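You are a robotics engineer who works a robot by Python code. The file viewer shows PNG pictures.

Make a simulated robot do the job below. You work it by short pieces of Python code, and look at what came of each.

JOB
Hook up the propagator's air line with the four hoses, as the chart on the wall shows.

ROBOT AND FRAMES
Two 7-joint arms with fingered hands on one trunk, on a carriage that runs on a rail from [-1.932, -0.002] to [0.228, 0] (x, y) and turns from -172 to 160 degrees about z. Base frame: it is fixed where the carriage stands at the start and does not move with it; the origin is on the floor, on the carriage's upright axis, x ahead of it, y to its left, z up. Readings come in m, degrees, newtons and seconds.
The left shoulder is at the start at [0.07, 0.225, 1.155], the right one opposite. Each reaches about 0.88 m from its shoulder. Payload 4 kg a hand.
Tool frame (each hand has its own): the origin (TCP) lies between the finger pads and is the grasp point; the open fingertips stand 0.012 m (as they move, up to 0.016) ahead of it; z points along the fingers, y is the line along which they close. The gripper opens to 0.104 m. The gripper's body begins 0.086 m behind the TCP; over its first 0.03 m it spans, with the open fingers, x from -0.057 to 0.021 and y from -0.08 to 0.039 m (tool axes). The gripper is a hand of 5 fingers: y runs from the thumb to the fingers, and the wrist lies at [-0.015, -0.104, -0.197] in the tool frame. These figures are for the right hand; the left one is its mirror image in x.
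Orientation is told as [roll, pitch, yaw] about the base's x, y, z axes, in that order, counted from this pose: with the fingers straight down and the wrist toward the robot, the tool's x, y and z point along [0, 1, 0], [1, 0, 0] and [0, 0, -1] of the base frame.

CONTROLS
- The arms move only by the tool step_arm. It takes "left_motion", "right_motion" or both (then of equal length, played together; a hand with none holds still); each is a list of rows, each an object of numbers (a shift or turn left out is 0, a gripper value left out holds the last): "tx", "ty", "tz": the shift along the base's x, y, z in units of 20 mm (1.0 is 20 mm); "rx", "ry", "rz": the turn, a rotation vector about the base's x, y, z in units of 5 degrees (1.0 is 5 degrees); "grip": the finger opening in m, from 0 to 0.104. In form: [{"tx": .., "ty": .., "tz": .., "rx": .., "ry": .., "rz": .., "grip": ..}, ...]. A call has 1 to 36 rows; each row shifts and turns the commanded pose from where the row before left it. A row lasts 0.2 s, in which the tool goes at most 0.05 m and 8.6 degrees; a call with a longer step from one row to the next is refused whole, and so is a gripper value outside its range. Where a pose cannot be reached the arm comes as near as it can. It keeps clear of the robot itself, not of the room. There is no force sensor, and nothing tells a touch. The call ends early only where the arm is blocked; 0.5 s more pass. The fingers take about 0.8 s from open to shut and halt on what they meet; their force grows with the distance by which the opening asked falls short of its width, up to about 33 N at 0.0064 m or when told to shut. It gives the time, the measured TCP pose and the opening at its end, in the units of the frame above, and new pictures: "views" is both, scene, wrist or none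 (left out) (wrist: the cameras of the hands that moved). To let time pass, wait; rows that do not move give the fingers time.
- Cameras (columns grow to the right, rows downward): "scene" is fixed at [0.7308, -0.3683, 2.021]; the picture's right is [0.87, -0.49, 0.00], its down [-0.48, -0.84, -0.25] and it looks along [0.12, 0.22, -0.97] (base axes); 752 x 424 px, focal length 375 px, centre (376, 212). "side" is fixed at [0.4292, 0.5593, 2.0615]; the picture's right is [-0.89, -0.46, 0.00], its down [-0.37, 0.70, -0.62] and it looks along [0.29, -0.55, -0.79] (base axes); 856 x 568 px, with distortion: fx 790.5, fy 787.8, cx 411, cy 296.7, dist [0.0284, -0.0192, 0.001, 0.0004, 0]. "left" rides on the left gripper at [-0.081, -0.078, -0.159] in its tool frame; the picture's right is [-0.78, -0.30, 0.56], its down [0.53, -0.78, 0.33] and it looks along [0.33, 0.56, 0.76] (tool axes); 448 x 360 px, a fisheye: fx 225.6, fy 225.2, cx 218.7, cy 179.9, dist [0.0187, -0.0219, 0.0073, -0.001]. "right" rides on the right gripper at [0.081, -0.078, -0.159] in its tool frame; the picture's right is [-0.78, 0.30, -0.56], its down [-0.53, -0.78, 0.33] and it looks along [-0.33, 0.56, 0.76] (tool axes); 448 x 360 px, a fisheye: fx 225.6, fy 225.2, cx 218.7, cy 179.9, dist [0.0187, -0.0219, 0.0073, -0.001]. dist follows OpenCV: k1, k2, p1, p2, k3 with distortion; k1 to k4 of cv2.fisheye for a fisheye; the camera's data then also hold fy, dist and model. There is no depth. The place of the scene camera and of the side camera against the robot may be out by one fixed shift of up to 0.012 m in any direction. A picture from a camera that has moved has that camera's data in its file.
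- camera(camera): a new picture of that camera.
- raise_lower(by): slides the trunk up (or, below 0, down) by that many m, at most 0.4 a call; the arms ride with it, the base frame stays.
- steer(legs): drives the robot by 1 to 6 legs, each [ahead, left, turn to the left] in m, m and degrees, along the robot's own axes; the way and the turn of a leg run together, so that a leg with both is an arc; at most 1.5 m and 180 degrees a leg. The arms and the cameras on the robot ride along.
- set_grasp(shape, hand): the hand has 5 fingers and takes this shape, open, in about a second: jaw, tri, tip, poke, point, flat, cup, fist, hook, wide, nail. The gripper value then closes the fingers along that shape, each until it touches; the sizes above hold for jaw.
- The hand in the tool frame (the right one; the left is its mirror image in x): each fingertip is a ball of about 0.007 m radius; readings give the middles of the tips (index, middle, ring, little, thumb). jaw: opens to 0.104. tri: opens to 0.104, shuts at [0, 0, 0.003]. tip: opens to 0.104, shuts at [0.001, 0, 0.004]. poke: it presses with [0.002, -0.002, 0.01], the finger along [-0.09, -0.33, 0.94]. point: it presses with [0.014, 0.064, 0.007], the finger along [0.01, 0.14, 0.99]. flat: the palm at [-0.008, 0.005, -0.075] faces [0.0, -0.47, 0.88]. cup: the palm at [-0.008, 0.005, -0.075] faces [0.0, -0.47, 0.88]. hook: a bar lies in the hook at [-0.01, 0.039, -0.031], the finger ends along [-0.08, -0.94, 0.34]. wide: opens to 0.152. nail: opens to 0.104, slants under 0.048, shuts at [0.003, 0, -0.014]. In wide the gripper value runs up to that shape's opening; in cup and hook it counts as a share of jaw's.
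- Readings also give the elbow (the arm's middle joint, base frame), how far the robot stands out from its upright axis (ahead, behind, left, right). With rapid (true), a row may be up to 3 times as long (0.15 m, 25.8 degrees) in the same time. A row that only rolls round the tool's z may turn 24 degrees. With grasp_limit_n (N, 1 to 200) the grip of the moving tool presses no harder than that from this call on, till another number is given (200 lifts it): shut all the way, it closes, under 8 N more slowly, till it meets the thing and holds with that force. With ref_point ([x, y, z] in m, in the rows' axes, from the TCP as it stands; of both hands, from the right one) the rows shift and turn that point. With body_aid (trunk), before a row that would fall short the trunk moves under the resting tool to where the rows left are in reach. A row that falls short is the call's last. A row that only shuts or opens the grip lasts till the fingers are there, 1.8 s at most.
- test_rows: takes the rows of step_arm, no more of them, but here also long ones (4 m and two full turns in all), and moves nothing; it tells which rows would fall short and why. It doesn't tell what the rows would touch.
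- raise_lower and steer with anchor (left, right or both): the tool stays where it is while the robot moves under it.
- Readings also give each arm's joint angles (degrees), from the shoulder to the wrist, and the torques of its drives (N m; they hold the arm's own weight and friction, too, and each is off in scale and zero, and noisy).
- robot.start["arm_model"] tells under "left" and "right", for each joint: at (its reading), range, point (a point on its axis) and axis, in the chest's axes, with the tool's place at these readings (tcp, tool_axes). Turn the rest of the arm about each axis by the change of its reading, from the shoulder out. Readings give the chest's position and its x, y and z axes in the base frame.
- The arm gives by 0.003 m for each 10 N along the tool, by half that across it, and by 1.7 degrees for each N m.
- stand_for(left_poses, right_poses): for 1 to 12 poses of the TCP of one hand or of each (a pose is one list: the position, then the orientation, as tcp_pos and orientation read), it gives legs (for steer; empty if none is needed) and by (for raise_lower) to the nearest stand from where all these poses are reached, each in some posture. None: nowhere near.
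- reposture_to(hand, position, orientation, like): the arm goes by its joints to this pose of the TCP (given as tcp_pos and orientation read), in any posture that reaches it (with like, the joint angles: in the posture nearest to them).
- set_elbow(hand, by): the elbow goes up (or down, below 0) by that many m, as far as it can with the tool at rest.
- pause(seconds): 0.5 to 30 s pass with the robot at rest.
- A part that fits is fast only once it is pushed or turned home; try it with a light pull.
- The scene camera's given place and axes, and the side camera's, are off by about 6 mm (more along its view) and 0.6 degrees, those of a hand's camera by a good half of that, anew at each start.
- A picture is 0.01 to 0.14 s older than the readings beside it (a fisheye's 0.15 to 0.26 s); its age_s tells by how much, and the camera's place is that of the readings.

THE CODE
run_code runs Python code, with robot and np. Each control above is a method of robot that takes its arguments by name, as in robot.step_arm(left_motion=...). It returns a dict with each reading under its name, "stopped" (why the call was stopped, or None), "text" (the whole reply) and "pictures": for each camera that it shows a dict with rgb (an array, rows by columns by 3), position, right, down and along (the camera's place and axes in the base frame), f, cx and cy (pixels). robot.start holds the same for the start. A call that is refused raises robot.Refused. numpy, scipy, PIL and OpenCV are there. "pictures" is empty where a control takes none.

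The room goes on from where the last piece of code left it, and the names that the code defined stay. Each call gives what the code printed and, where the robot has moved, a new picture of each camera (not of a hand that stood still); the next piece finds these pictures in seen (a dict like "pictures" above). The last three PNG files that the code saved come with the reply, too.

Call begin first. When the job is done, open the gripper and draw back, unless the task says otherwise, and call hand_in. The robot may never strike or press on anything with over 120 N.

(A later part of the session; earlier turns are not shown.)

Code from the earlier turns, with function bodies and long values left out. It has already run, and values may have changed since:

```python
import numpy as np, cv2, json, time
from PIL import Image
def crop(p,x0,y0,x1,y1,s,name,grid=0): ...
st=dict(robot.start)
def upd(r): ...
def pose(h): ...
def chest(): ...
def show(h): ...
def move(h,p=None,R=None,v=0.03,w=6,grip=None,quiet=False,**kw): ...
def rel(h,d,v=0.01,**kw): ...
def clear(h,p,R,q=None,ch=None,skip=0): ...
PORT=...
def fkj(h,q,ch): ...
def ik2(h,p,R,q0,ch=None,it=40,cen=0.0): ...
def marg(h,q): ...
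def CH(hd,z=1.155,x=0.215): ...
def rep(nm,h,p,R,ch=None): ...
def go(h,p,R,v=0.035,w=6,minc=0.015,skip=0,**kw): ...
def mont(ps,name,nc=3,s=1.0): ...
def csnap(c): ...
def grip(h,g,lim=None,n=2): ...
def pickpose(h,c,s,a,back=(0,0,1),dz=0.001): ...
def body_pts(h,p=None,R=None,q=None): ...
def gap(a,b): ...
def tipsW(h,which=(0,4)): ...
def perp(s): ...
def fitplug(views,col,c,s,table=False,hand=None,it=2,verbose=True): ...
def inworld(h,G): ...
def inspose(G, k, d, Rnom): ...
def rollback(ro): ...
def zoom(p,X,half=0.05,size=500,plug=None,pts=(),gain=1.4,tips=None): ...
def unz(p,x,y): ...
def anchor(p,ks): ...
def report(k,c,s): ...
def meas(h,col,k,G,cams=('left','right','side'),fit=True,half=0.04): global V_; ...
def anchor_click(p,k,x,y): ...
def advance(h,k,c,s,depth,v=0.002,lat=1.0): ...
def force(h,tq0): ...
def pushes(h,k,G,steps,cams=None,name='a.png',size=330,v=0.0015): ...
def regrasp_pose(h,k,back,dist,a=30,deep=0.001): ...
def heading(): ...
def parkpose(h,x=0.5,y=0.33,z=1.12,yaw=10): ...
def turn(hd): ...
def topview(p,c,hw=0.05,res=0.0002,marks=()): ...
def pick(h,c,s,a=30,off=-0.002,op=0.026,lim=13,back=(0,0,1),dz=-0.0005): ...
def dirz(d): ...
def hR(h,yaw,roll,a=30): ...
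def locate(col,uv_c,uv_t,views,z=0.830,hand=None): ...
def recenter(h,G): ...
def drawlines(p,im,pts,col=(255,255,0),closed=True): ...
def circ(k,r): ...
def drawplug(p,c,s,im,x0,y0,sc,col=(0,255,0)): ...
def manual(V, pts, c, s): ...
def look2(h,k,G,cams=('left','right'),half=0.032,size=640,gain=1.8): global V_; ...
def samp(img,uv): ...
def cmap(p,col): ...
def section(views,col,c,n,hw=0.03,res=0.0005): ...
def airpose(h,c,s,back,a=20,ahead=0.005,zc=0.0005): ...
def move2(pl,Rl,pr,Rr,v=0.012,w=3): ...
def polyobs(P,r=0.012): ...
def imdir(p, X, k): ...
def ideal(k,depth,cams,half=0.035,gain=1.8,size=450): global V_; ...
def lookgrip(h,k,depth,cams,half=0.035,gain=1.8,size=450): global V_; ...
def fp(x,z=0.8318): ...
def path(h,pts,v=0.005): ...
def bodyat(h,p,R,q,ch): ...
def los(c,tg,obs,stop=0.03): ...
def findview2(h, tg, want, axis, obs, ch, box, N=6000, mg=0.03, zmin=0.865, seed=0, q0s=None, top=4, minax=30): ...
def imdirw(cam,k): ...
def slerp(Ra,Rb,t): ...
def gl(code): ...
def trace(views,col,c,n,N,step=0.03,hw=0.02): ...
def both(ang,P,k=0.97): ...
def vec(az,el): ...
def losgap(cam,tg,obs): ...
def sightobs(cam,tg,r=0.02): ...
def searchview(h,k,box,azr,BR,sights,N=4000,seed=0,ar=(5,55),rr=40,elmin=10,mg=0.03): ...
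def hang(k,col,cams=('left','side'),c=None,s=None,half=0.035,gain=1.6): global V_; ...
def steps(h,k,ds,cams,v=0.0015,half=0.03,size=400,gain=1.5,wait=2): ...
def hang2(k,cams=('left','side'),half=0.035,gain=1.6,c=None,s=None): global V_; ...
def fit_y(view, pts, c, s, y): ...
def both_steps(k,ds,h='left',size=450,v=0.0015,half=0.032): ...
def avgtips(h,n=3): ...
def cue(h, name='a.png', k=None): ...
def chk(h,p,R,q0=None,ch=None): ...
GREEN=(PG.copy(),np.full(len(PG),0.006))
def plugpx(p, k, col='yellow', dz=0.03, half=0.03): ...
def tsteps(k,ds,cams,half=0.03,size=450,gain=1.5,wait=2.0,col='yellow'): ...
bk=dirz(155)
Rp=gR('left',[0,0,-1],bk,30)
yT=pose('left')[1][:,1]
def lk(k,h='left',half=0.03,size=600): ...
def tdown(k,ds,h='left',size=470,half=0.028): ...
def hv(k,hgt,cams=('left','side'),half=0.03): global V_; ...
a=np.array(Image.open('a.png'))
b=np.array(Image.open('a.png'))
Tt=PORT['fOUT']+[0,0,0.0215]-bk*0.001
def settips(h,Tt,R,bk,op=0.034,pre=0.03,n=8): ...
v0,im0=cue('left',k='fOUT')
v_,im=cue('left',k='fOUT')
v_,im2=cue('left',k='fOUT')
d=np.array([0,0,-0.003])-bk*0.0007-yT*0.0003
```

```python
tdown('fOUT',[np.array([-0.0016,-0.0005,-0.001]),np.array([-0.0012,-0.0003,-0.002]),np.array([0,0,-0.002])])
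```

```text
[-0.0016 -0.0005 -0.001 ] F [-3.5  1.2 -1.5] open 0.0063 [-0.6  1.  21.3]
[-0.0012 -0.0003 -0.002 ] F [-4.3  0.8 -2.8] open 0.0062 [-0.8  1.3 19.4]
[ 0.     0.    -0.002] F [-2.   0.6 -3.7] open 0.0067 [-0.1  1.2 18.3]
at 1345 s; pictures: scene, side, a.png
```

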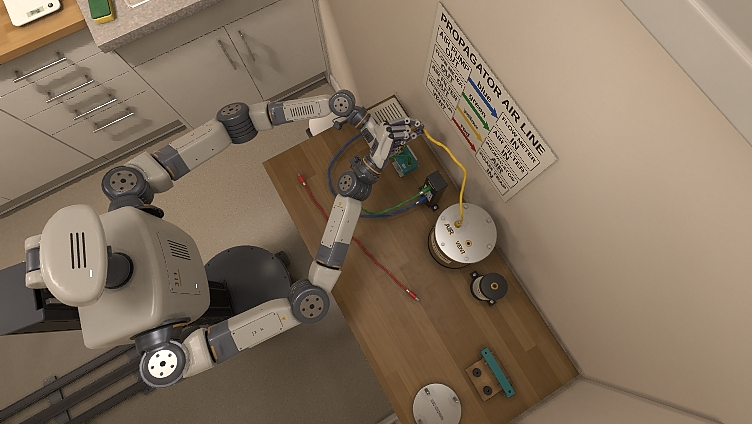

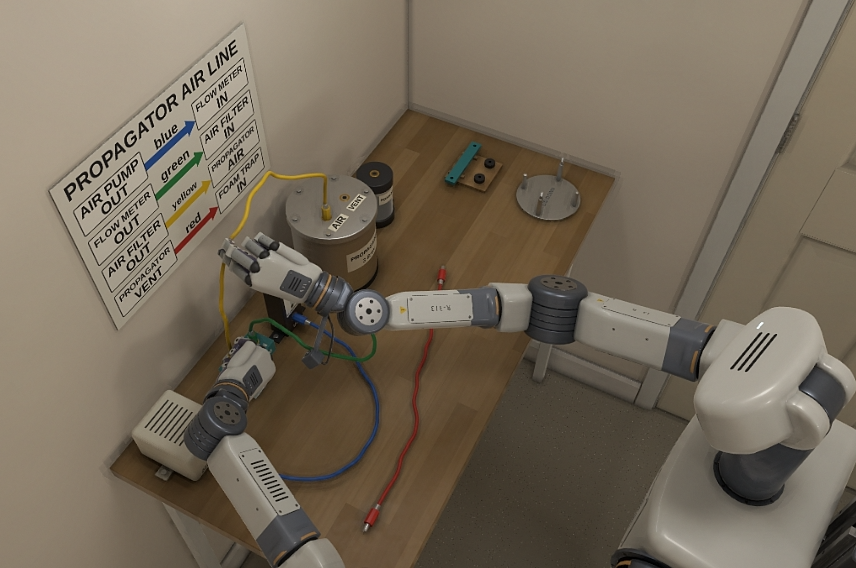

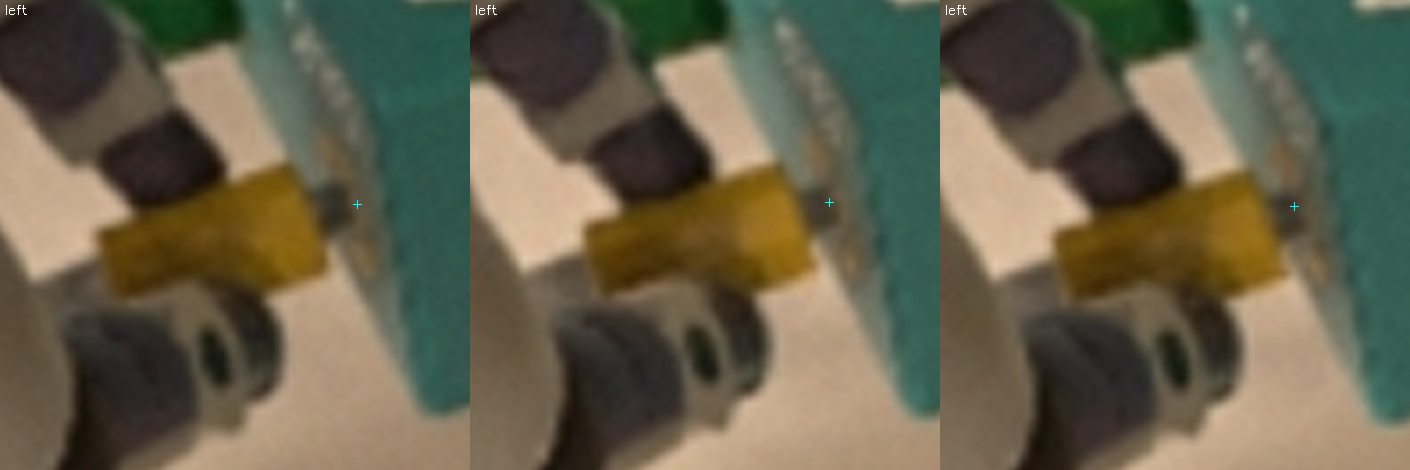

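```python
tdown('fOUT',[np.array([-0.0005,-0.0003,-0.002]),np.array([0,0,-0.002]),np.array([0,0,-0.002])])
```

```text
[-0.0005 -0.0003 -0.002 ] F [-2.4 -0.5  0.3] open 0.0061 [-1.1  0.6 15.8]
[ 0.     0.    -0.002] F [-0.9 -0.8 -2.3] open 0.0063 [-1.1  0.5 15.3]
[ 0.     0.    -0.002] F [ 1.2 -1.5 -1. ] open 0.0062 [-1.4  1.2 12.6]
at 1349 s; pictures: scene, left, side, a.png
```

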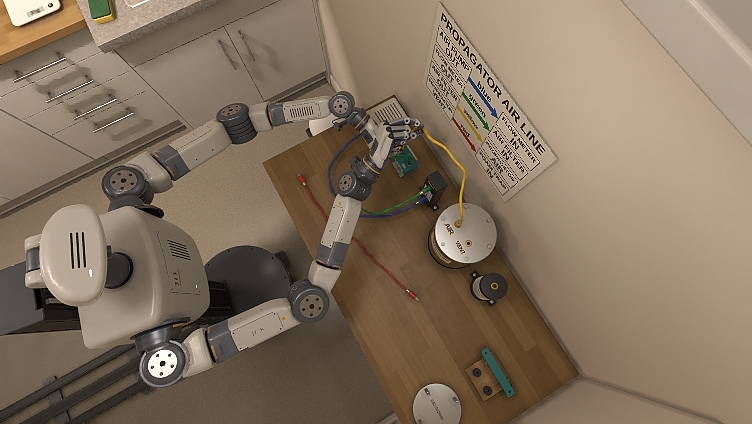

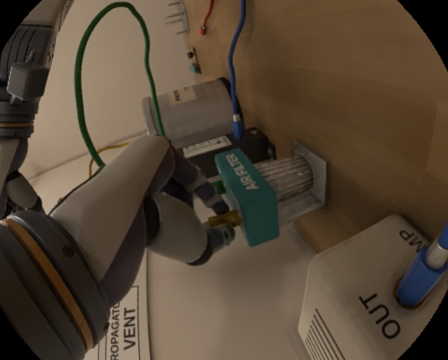

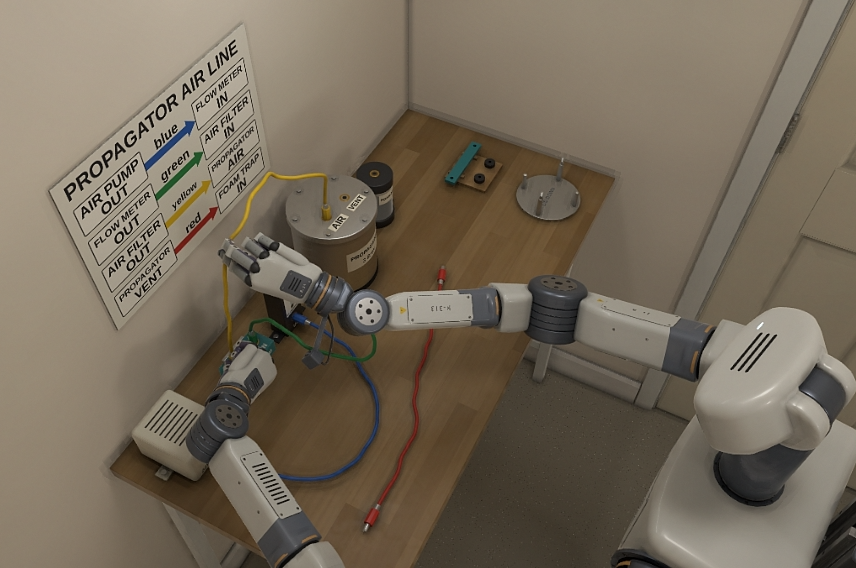

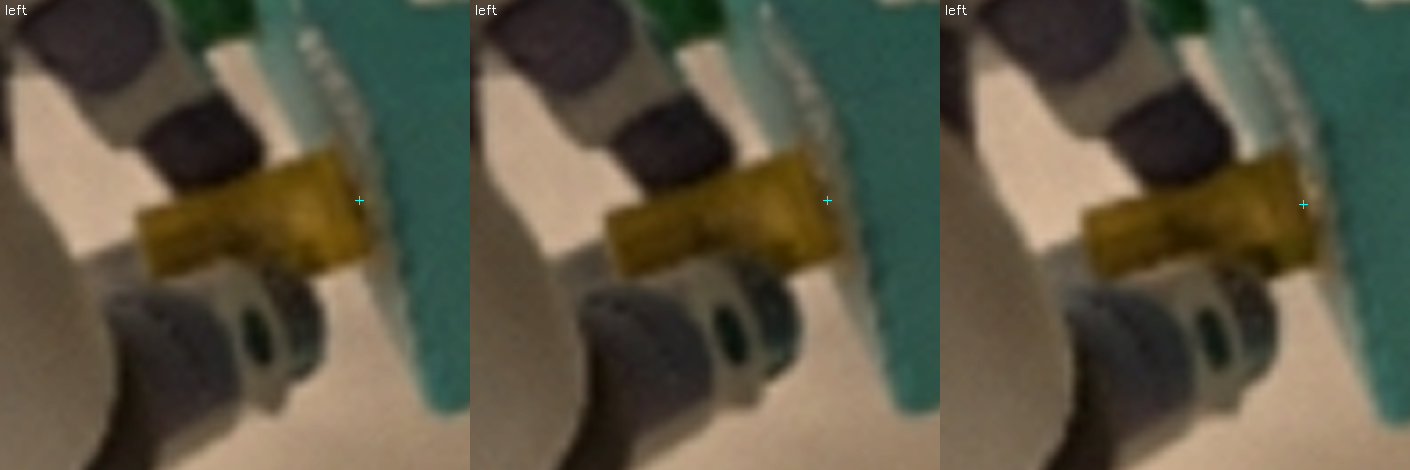

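```python
tq=np.array(st['left_joint torques'])
grip('left',0.0,lim=14,n=1); rel('left',[0,0,0.008],v=0.002); print(np.round(force('left',tq),1))
grip('left',0.0,lim=3,n=2); rel('left',[0,0,0.006],v=0.002); print(np.round(force('left',tq),1)); a=lk('fOUT')
upd(robot.step_arm(left_motion=[{'grip':0.016},{},{'grip':0.034},{},{}],grasp_limit_n=4)); upd(robot.pause(seconds=0.5)); print(np.round(force('left',tq),1)); b=lk('fOUT')
pl,Rl=pose('left'); move('left',pl+bk*0.035+[0,0,0.006],Rp,v=0.006,quiet=True); move('left',[0.984,0.068,0.94],Rp,v=0.01,grip=0.05,quiet=True)
hv('fOUT',-0.0125); c_=np.array(Image.open('a.png')); mont([a,b,c_[600:,:600],c_[:600,600:]],'a.png',4,0.8)
```

```text
left opening 0.0077 tips [-0.0019, 0.0101, 0.0036] [0.0086, -0.0028, -0.0587] [0.0019, -0.0132, 0.0024]
[-0.3  2.4  7.9]
left opening 0.0082 tips [-0.0017, 0.0078, 0.0043] [0.0087, -0.0032, -0.0552] [0.0026, -0.0161, 0.0029]
[ 1.5  1.  17.9]
[-5.9  2.7 14.5]
at 1358 s; pictures: scene, right, left, side, a.png
```

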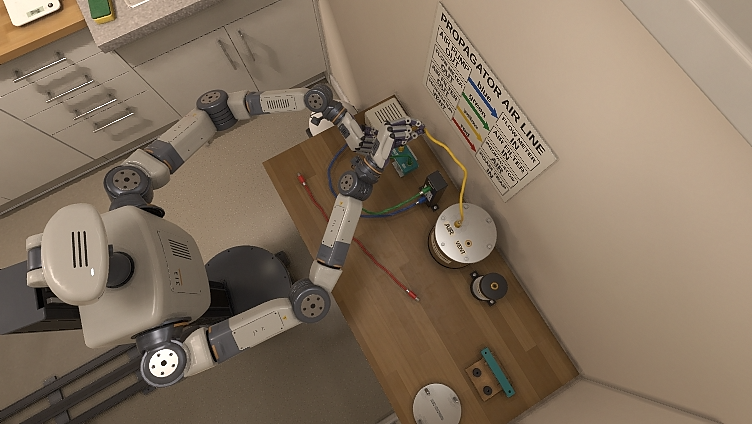

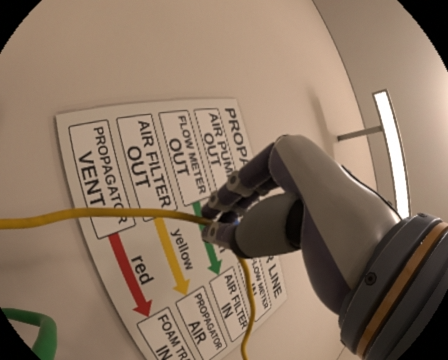

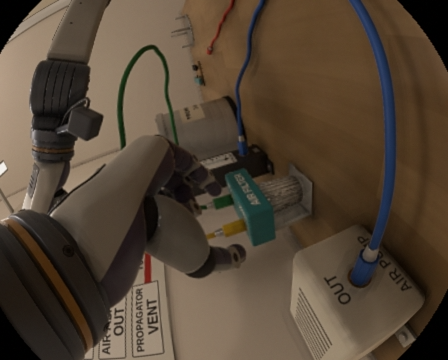

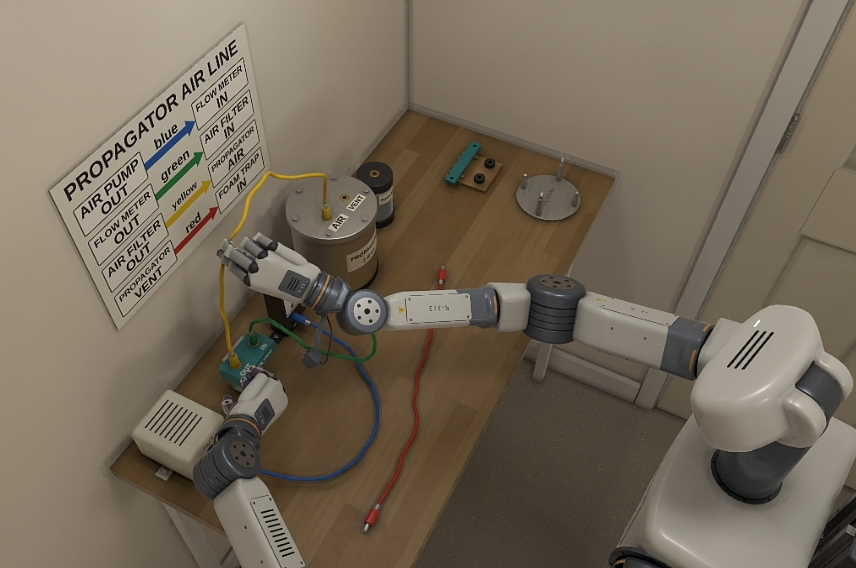

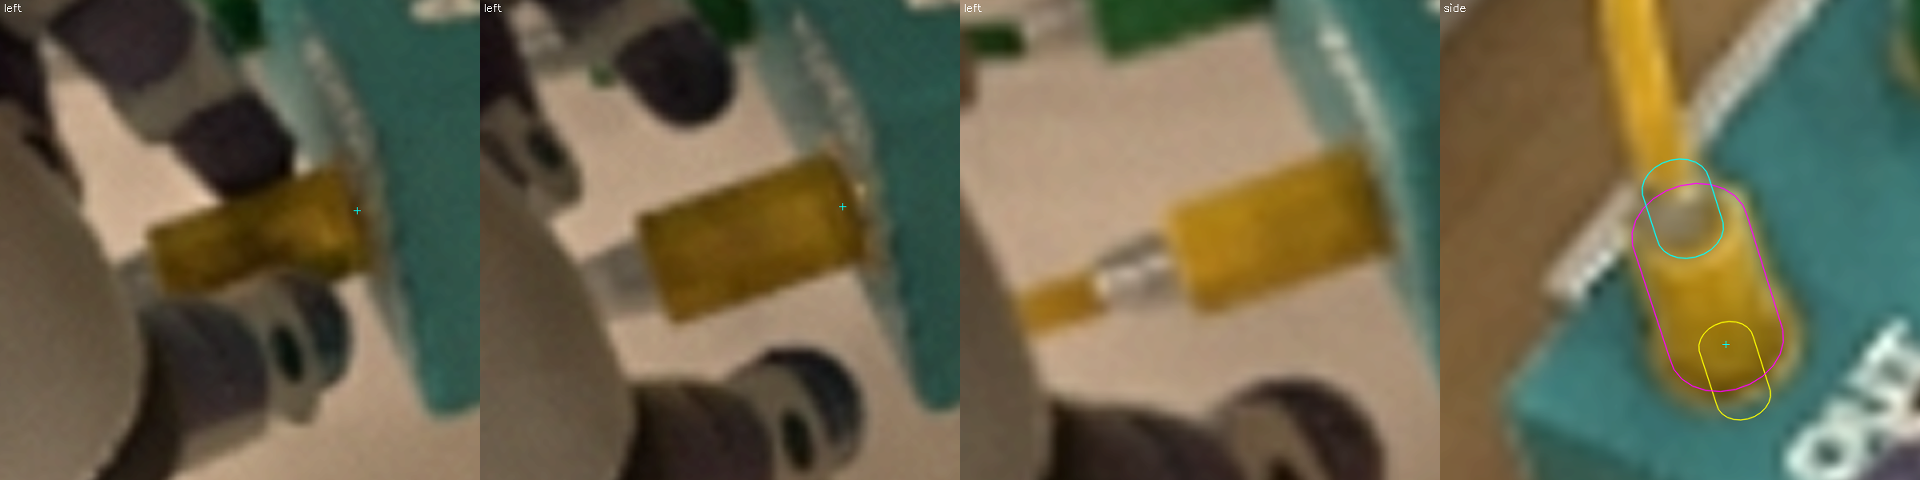

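```python
pl,Rl=pose('left'); go('left',[0.93,0.12,0.99],Rl,v=0.015,quiet=True); go('left',[0.80,0.20,1.08],Rl,v=0.03,quiet=True)
pr,Rr=pose('right'); P=np.array([1.10,-0.06,1.125]); chk('right',P,Rr)
go('right',P,Rr,v=0.008)
grip('right',0.045,lim=10,n=4)
```

```text
right [ 1.1   -0.06   1.125] e 0.0 marg 16 q [ 82.  -7. -74.  29. -85. -29. 106.] clear (0.055, 'wall', 2) gap 0.217
right [ 1.0976 -0.0586  1.1239] [-90.3, -49.7, 77.9] open 0.0 q [82.9, -6.8, -80.2, 30.1, -78.5, -31.4, 105.7] elb [0.598, -0.2238, 1.0588] chest [0.2233, 0.0005, 1.1021]
   err mm [-2.4  1.4 -1.1] deg [0.  0.  0.1]
right opening 0.0452 tips [0.0095, 0.03, 0.0035] [-0.009, 0.0294, 0.0041] [0.0006, -0.03, 0.0027]
at 1366 s; pictures: scene, right, left, side
```

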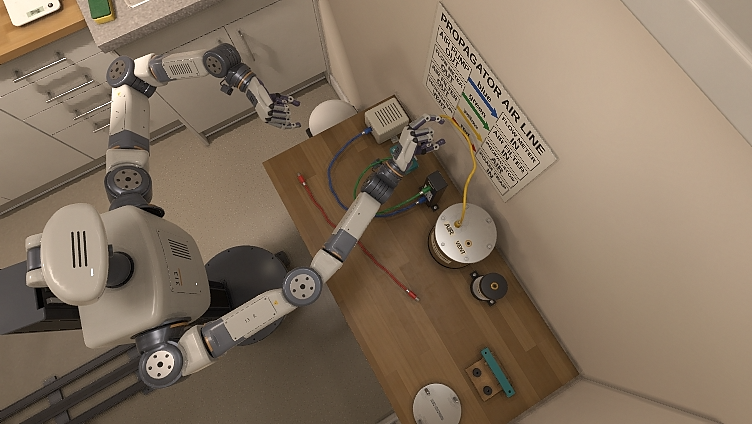

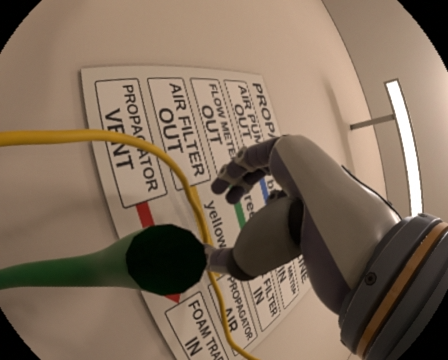

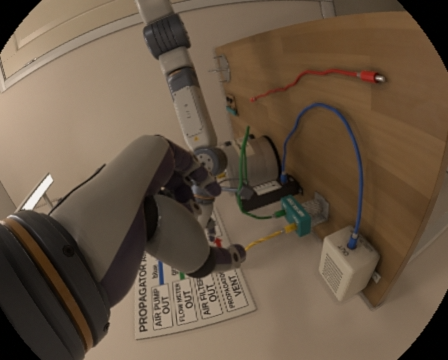

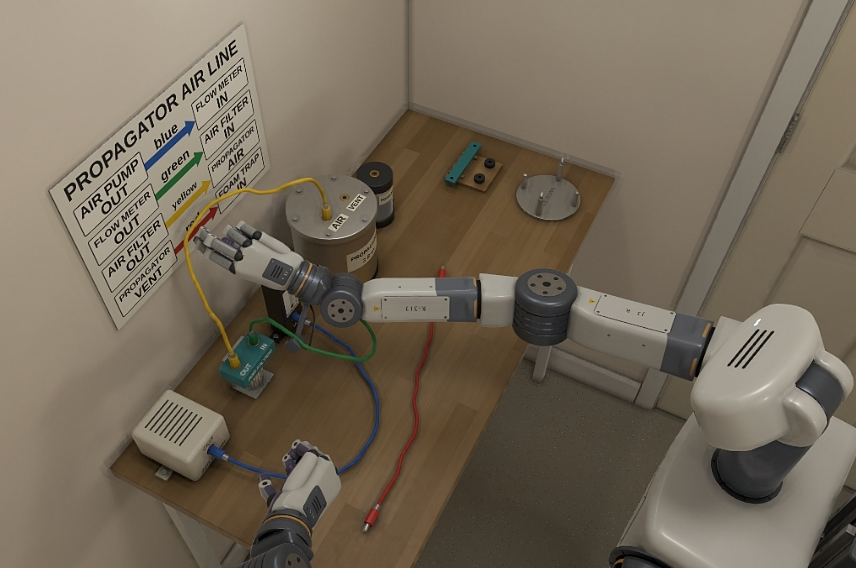

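```python
pr,Rr=pose('right')
move('right',[1.05,-0.035,1.16],Rr,v=0.006,quiet=True); a=csnap('side')
move('right',[1.0,-0.04,1.20],Rr,v=0.012,quiet=True)
go('right',[0.84,-0.22,1.20],Rr,v=0.03)
crop(a,180,190,400,400,3,'a.png');
```

```text
right [ 0.8412 -0.222   1.2003] [-90.3, -49.7, 77.9] open 0.0452 q [85.9, 50.7, -79.2, 117.8, -29.4, -46.3, 59.5] elb [0.4491, -0.5154, 1.0824] chest [0.2224, -0.0005, 1.0988]
   err mm [ 1.2 -2.   0.3] deg [-0.   0.   0.2]
at 1373 s; pictures: scene, right, side, a.png
```

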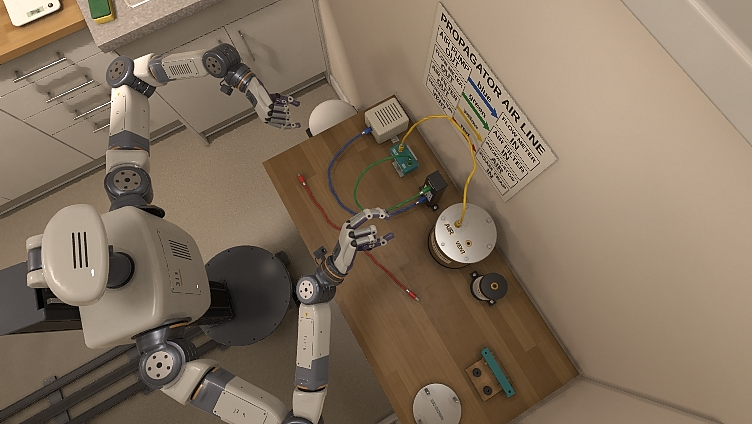

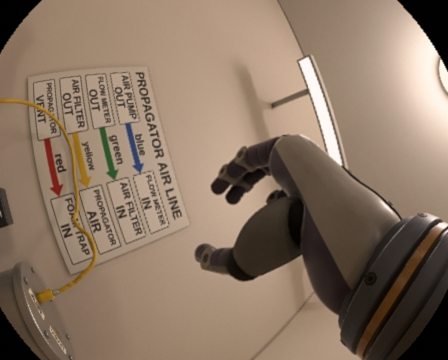

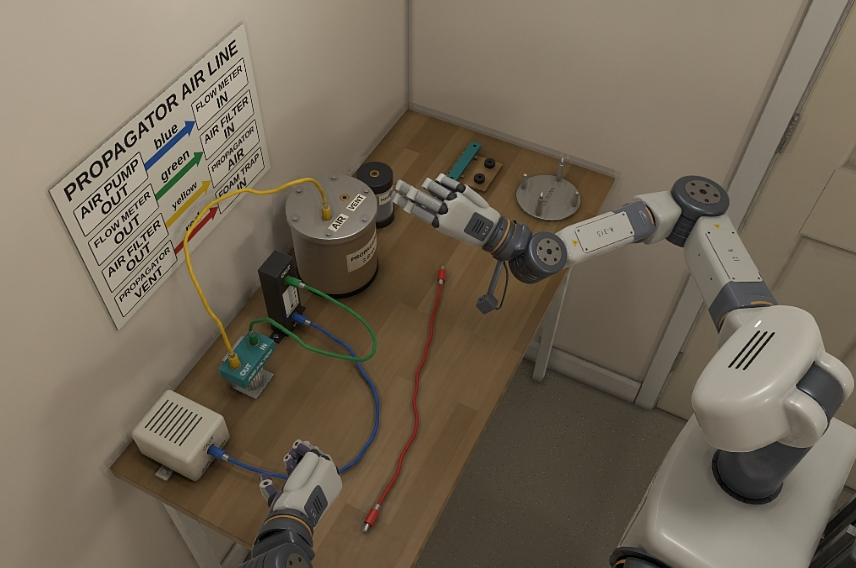

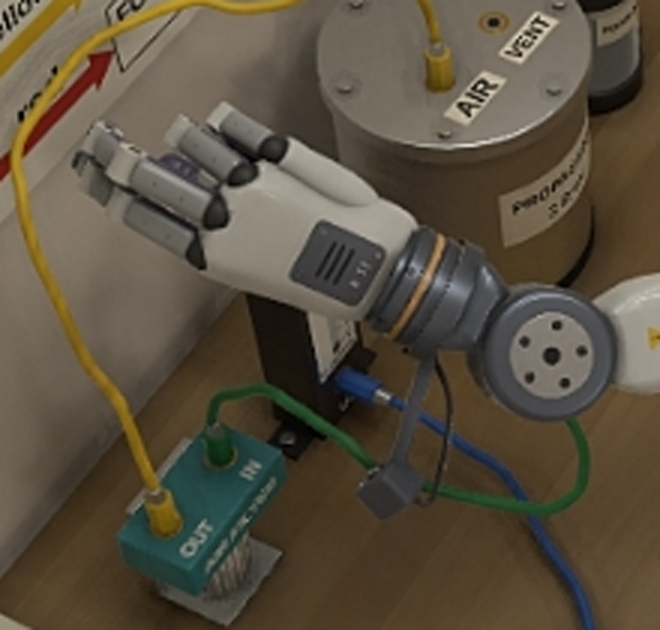

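```python
Vs=[csnap(c) for c in ('scene','side')]
cR,sR=locate('red',(411,294),(418,300),Vs); cL,sL=locate('red',(302,180),(298,174),Vs)
PRd=trace(Vs,'red',cR-sR*0.035,-sR,16,step=0.03,hw=0.012); print('hose length between ferrules',np.linalg.norm(np.diff(np.vstack([cR-sR*0.023,PRd[:,:],cL-sL*0.023])[:,:2],axis=0),axis=1).cumsum())
mont([zoom(p,c,0.05,450,(c,s)) for c,s in((cR,sR),(cL,sL)) for p in Vs],'a.png',4)
pp,Rpk=pickpose('left',cR,sR,30)
for hd in (-15,-25,-35): rep(hd,'left',pp,Rpk,CH(hd,1.13,0.223))
```

```text
plug red [ 0.8479 -0.3829  0.83  ] [ 0.3544 -0.9351  0.    ] tip [ 0.857  -0.4068  0.83  ]
plug red [0.7215 0.125  0.83  ] [-0.0289  0.9996  0.    ] tip [0.7208 0.1505 0.83  ]
0 [ 0.8365 -0.3499  0.8241] 0.54
1 [ 0.8268 -0.3214  0.8245] 0.55
2 [ 0.8193 -0.2924  0.8317] 0.56
3 [ 0.8097 -0.2652  0.8405] 0.56
4 [ 0.798  -0.238   0.8464] 0.55
5 [ 0.7909 -0.208   0.8474] 0.55
6 [ 0.7816 -0.1795  0.8532] 0.38
7 [ 0.779  -0.1478  0.8512] 0.16
8 [ 0.767  -0.1189  0.8464] 0.12
9 [ 0.7557 -0.0908  0.8459] 0.33
10 [ 0.7385 -0.0655  0.8402] 0.52
11 [ 0.7306 -0.0364  0.8296] 0.53
12 [ 0.7315 -0.0056  0.823 ] 0.57
13 [0.7277 0.023  0.8125] 0.55
14 [0.7255 0.054  0.8102] 0.53
15 [0.7251 0.0846 0.8158] 0.57
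hose length between ferrules [0.012  0.0421 0.0721 0.1009 0.1305 0.1614 0.1913 0.2231 0.2544 0.2847 0.3153 0.3455 0.3763 0.4051 0.4362 0.4668 0.4844]
-15 left [-30.   0.  21.] (0.02, 'table', 2) {-1: (1, [71, -22, -82, 34, 24, -64, 115]), 1: (0, [81, -22, -107, 34, -130, 58, -56])}
-25 left [-30.   0.  21.] (0.02, 'table', 2) {1: (18, [85, -5, -110, 55, -131, 64, -44]), -1: (15, [59, -8, -57, 55, 2, -76, 109])}
-35 left [-30.   0.  21.] (0.02, 'table', 2) {1: (30, [88, 10, -112, 69, -133, 68, -35]), -1: (30, [58, 8, -61, 69, 8, -83, 115])}
at 1373 s; pictures: a.png
```

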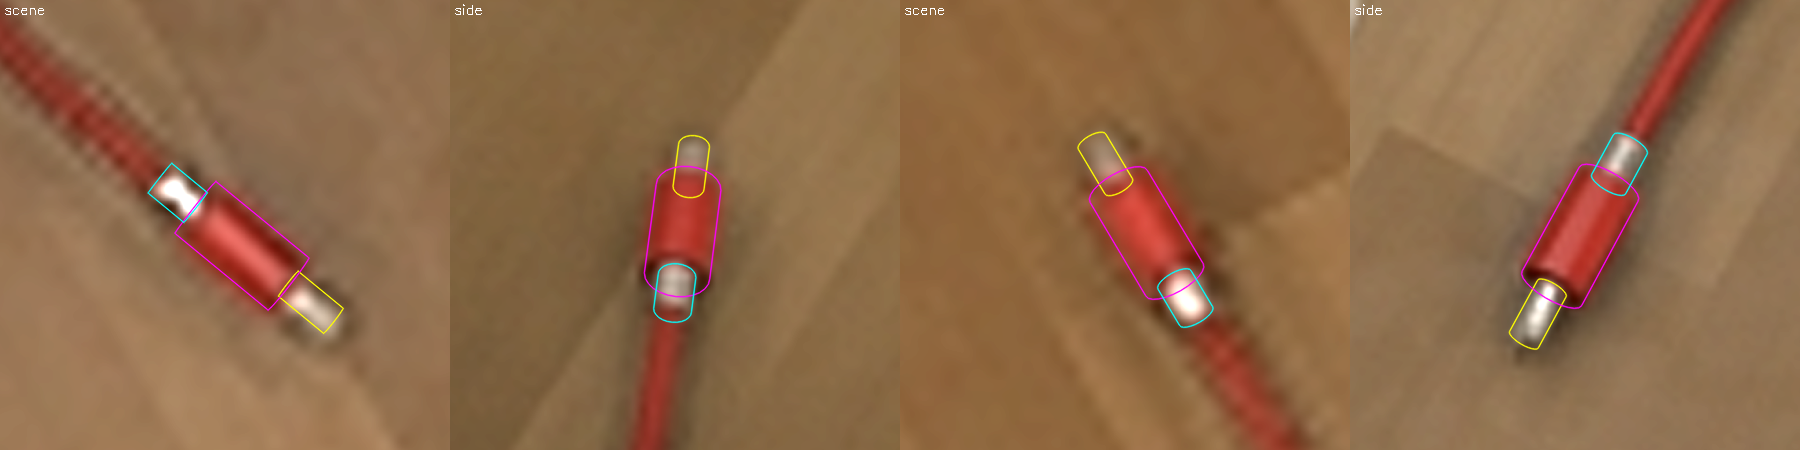

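```python
upd(robot.raise_lower(by=0.04))
P,R=parkpose('right',x=0.50,y=0.33,z=1.17); chk('right',P,R); go('right',P,R,v=0.035)
turn(-38); show('left')
pre=pp+[0,0,0.12]
qg,e=ik2('left',pre,Rpk,[58,8,-61,69,8,-83,115],cen=0.3); print(np.round(qg),e,marg('left',qg))
q0=np.array(st['left_joint angles'])
for t in np.linspace(0,1,7):
    q=q0+(qg-q0)*t; a_,B_,_,_=fkj('left',q,chest()); B=body_pts('left',a_,B_,q); print(np.round(a_,3),clear('left',a_,B_,q),round(gap(B,GREEN),3),round(gap(B,body_pts('right')),3))
```

```text
right [ 0.666 -0.403  1.17 ] e 0.0 marg 22 q [104.  82. -69. 122.  81. -70.  33.] clear (0.192, 'rwall', 'arm') gap 0.33
right [ 0.6654 -0.4049  1.1725] [-0.2, -20.0, 1.4] open 0.0452 q [105.6, 82.4, -69.9, 121.6, 81.4, -69.9, 32.4] elb [0.2664, -0.574, 1.1656] chest [0.2236, -0.0002, 1.1407]
   err mm [-0.7 -1.7  2.5] deg [-0.19 -0.    0.13]
heading -38.13276995476494 [0.2188, 0.0007, -38.1] [0.563, 1.944, 0.628, 1.568]
left [ 0.8235 -0.1072  1.1178] [60.3, 0.2, -144.5] open 0.0483 q [63.3, 81.2, -44.5, 110.8, 127.7, -51.0, -107.0] elb [0.6747, 0.3571, 1.1235] chest [0.2241, 0.0003, 1.1407]
[ 66.  13. -56.  79.  14. -96. 111.] 5.3840663239501935e-08 18.894554488208755
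[ 0.824 -0.107  1.119] (0.224, 'meter', 1) 0.123 0.33
[ 0.838 -0.134  1.052] (0.185, 'prop', 0) 0.077 0.33
[ 0.846 -0.167  1.   ] (0.137, 'prop', 8) 0.045 0.33
[ 0.848 -0.211  0.962] (0.081, 'prop', 8) 0.049 0.33
[ 0.849 -0.267  0.939] (0.06, 'prop', 8) 0.06 0.33
[ 0.85  -0.327  0.934] (0.06, 'prop', 3) 0.062 0.33
[ 0.847 -0.382  0.954] (0.076, 'prop', 3) 0.08 0.314
at 1379 s; pictures: scene, right, left, side
```

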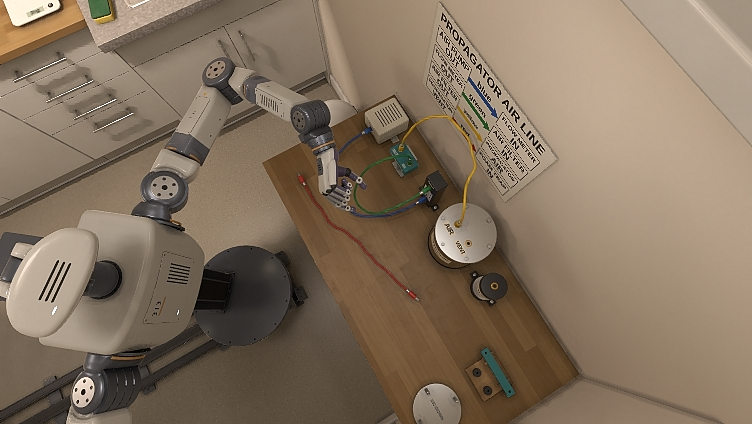

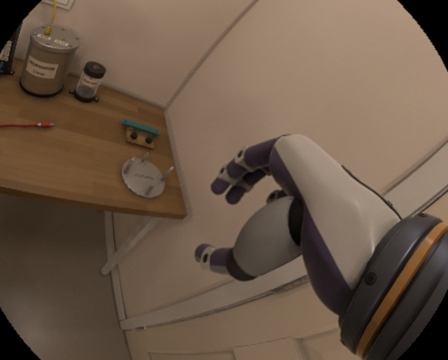

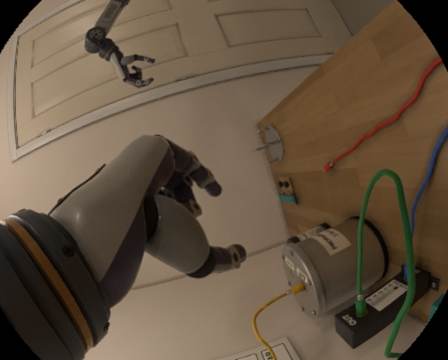

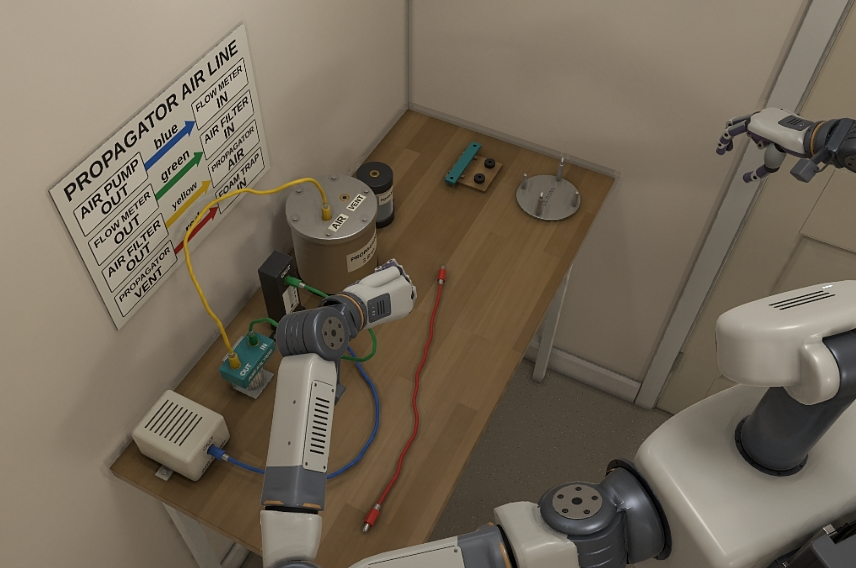

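```python
pl,Rl=pose('left')
go('left',[0.79,-0.32,1.07],slerp(Rl,Rpk,0.35),v=0.03,w=6,quiet=True)
go('left',pp+[-0.01,0,0.11],Rpk,v=0.02,w=6)
go('left',pp+[0,0,0.035],Rpk,v=0.015,grip=0.04,minc=0.01)
Vs=[csnap(c) for c in ('scene','side','left')]
cR2,sR2=fitplug([Vs[2],FIXV] if False else Vs[2:],'red',cR,sR,table=True,it=3,hand='left')
mont([zoom(Vs[2],cR,0.04,600,(cR,sR),tipsW('left')),zoom(Vs[2],cR,0.04,600,(cR2,sR2),tipsW('left'))],'a.png',2)
```

```text
left [ 0.8363 -0.3826  0.9447] [-30.3, 0.4, 20.5] open 0.0483 q [51.9, -0.6, -31.4, 80.1, -11.2, -96.8, 92.6] elb [0.6247, -0.048, 0.9436] chest [0.2238, 0.0001, 1.1407]
   err mm [-1.1 -1.1  1.1] deg [-0.42  0.27 -0.25]
left [ 0.8491 -0.3821  0.8672] [-29.7, -0.1, 20.9] open 0.0408 q [46.6, 0.8, -33.3, 75.1, -12.7, -87.6, 96.7] elb [0.6185, -0.0325, 0.9207] chest [0.2238, 0.0001, 1.1408]
   err mm [ 1.7 -0.6 -1.4] deg [0.32 0.01 0.15]
plug red [ 0.8476 -0.3854  0.83  ] [ 0.3296 -0.9441  0.    ] tip [ 0.856  -0.4095  0.83  ]
at 1387 s; pictures: scene, left, side, a.png
```

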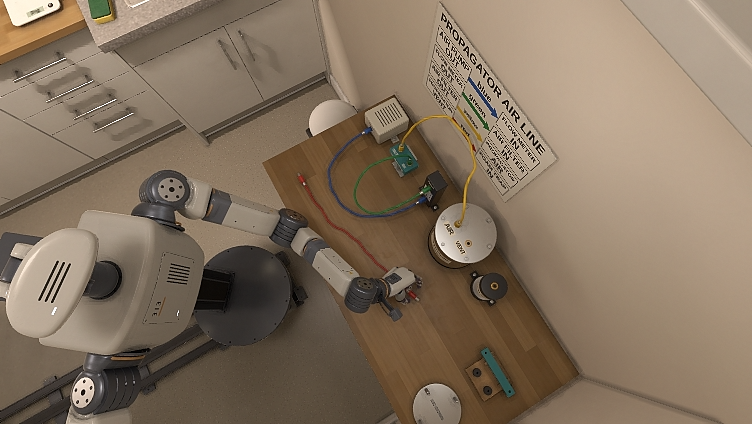

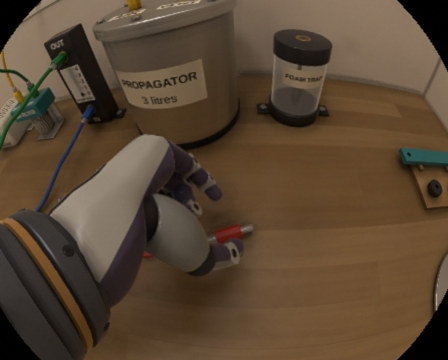

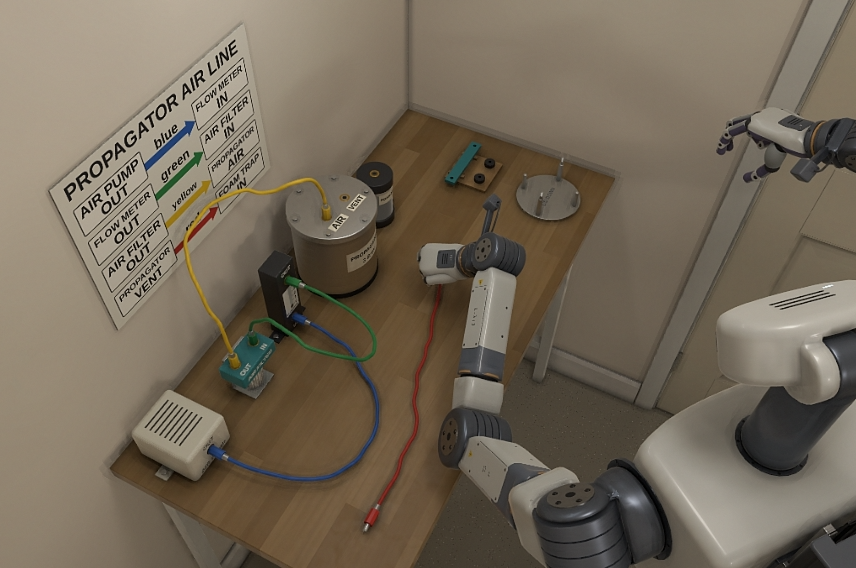

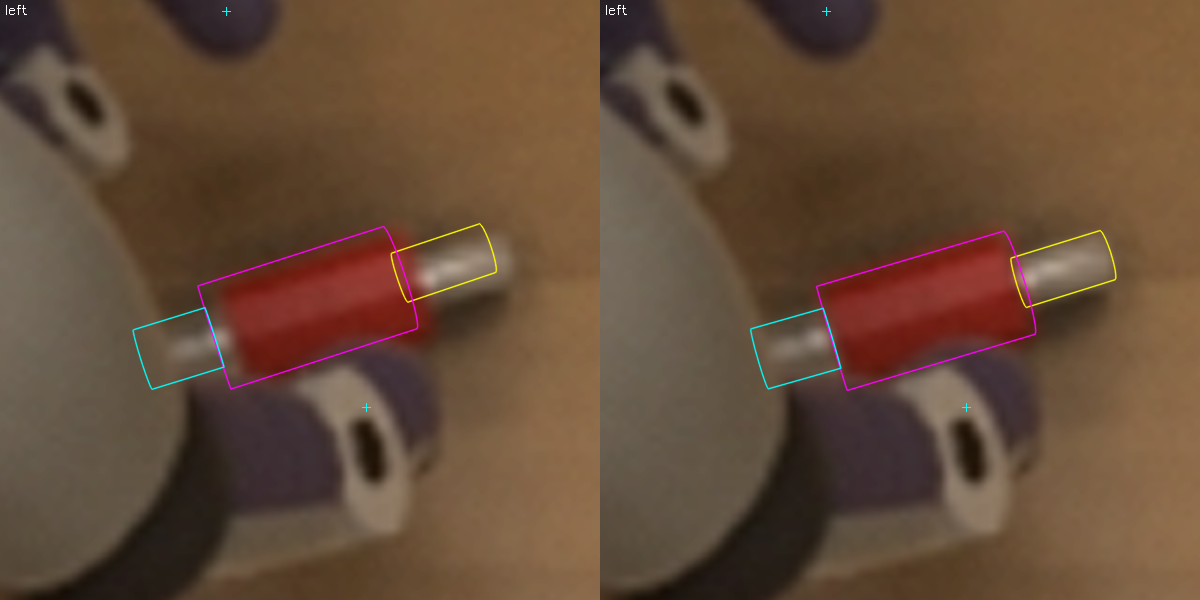

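```python
G=pick('left',cR2,sR2,a=30,off=-0.003,lim=14)
v_,im0=cue('left')
rel('left',[0,0,0.02],v=0.004); rel('left',[-0.01,0.02,0.07],v=0.008)
v_,im1=cue('left'); p=csnap('scene'); c,s=inworld('left',G); p2=csnap('right')
mont([im0,im1,zoom(p2,c,0.12,640,None,[],gain=1.8)],'a.png',3); print(st['left_opening'])
```

```text
fine left [ 0.8462 -0.3809  0.8446] err [0.1 0.3 0.5] [-0.4  0.1 -0.1] q [44.2, 1.5, -33.5, 74.9, -12.4, -83.9, 96.8]
fine left [ 0.8451 -0.3816  0.8331] err [-1.  -0.4  1. ] [-0.1 -0.3 -0. ] q [43.5, 1.2, -34.0, 73.8, -13.3, -82.7, 97.5]
fine left [ 0.8455 -0.3815  0.8333] err [-0.6 -0.3  1.2] [0.1 0.3 0.3] q [43.7, 1.0, -33.7, 73.3, -13.2, -83.0, 97.6]
left opening 0.0089 tips [-0.0016, 0.0112, 0.0031] [0.0086, -0.0031, -0.0519] [-0.0019, -0.0153, 0.003]
left opening 0.0102 tips [-0.0018, 0.0095, 0.0039] [0.0081, -0.0026, -0.0581] [-0.0018, -0.0143, 0.0026]
left [ 0.8448 -0.3819  0.8316] [-29.9, 0.3, 19.6] open 0.0102 q [43.7, 0.9, -33.8, 73.2, -13.3, -82.9, 97.7] elb [0.6096, -0.0222, 0.9047] chest [0.2228, -0.0005, 1.1387]
0.0087
at 1399 s; pictures: scene, left, side, a.png
```

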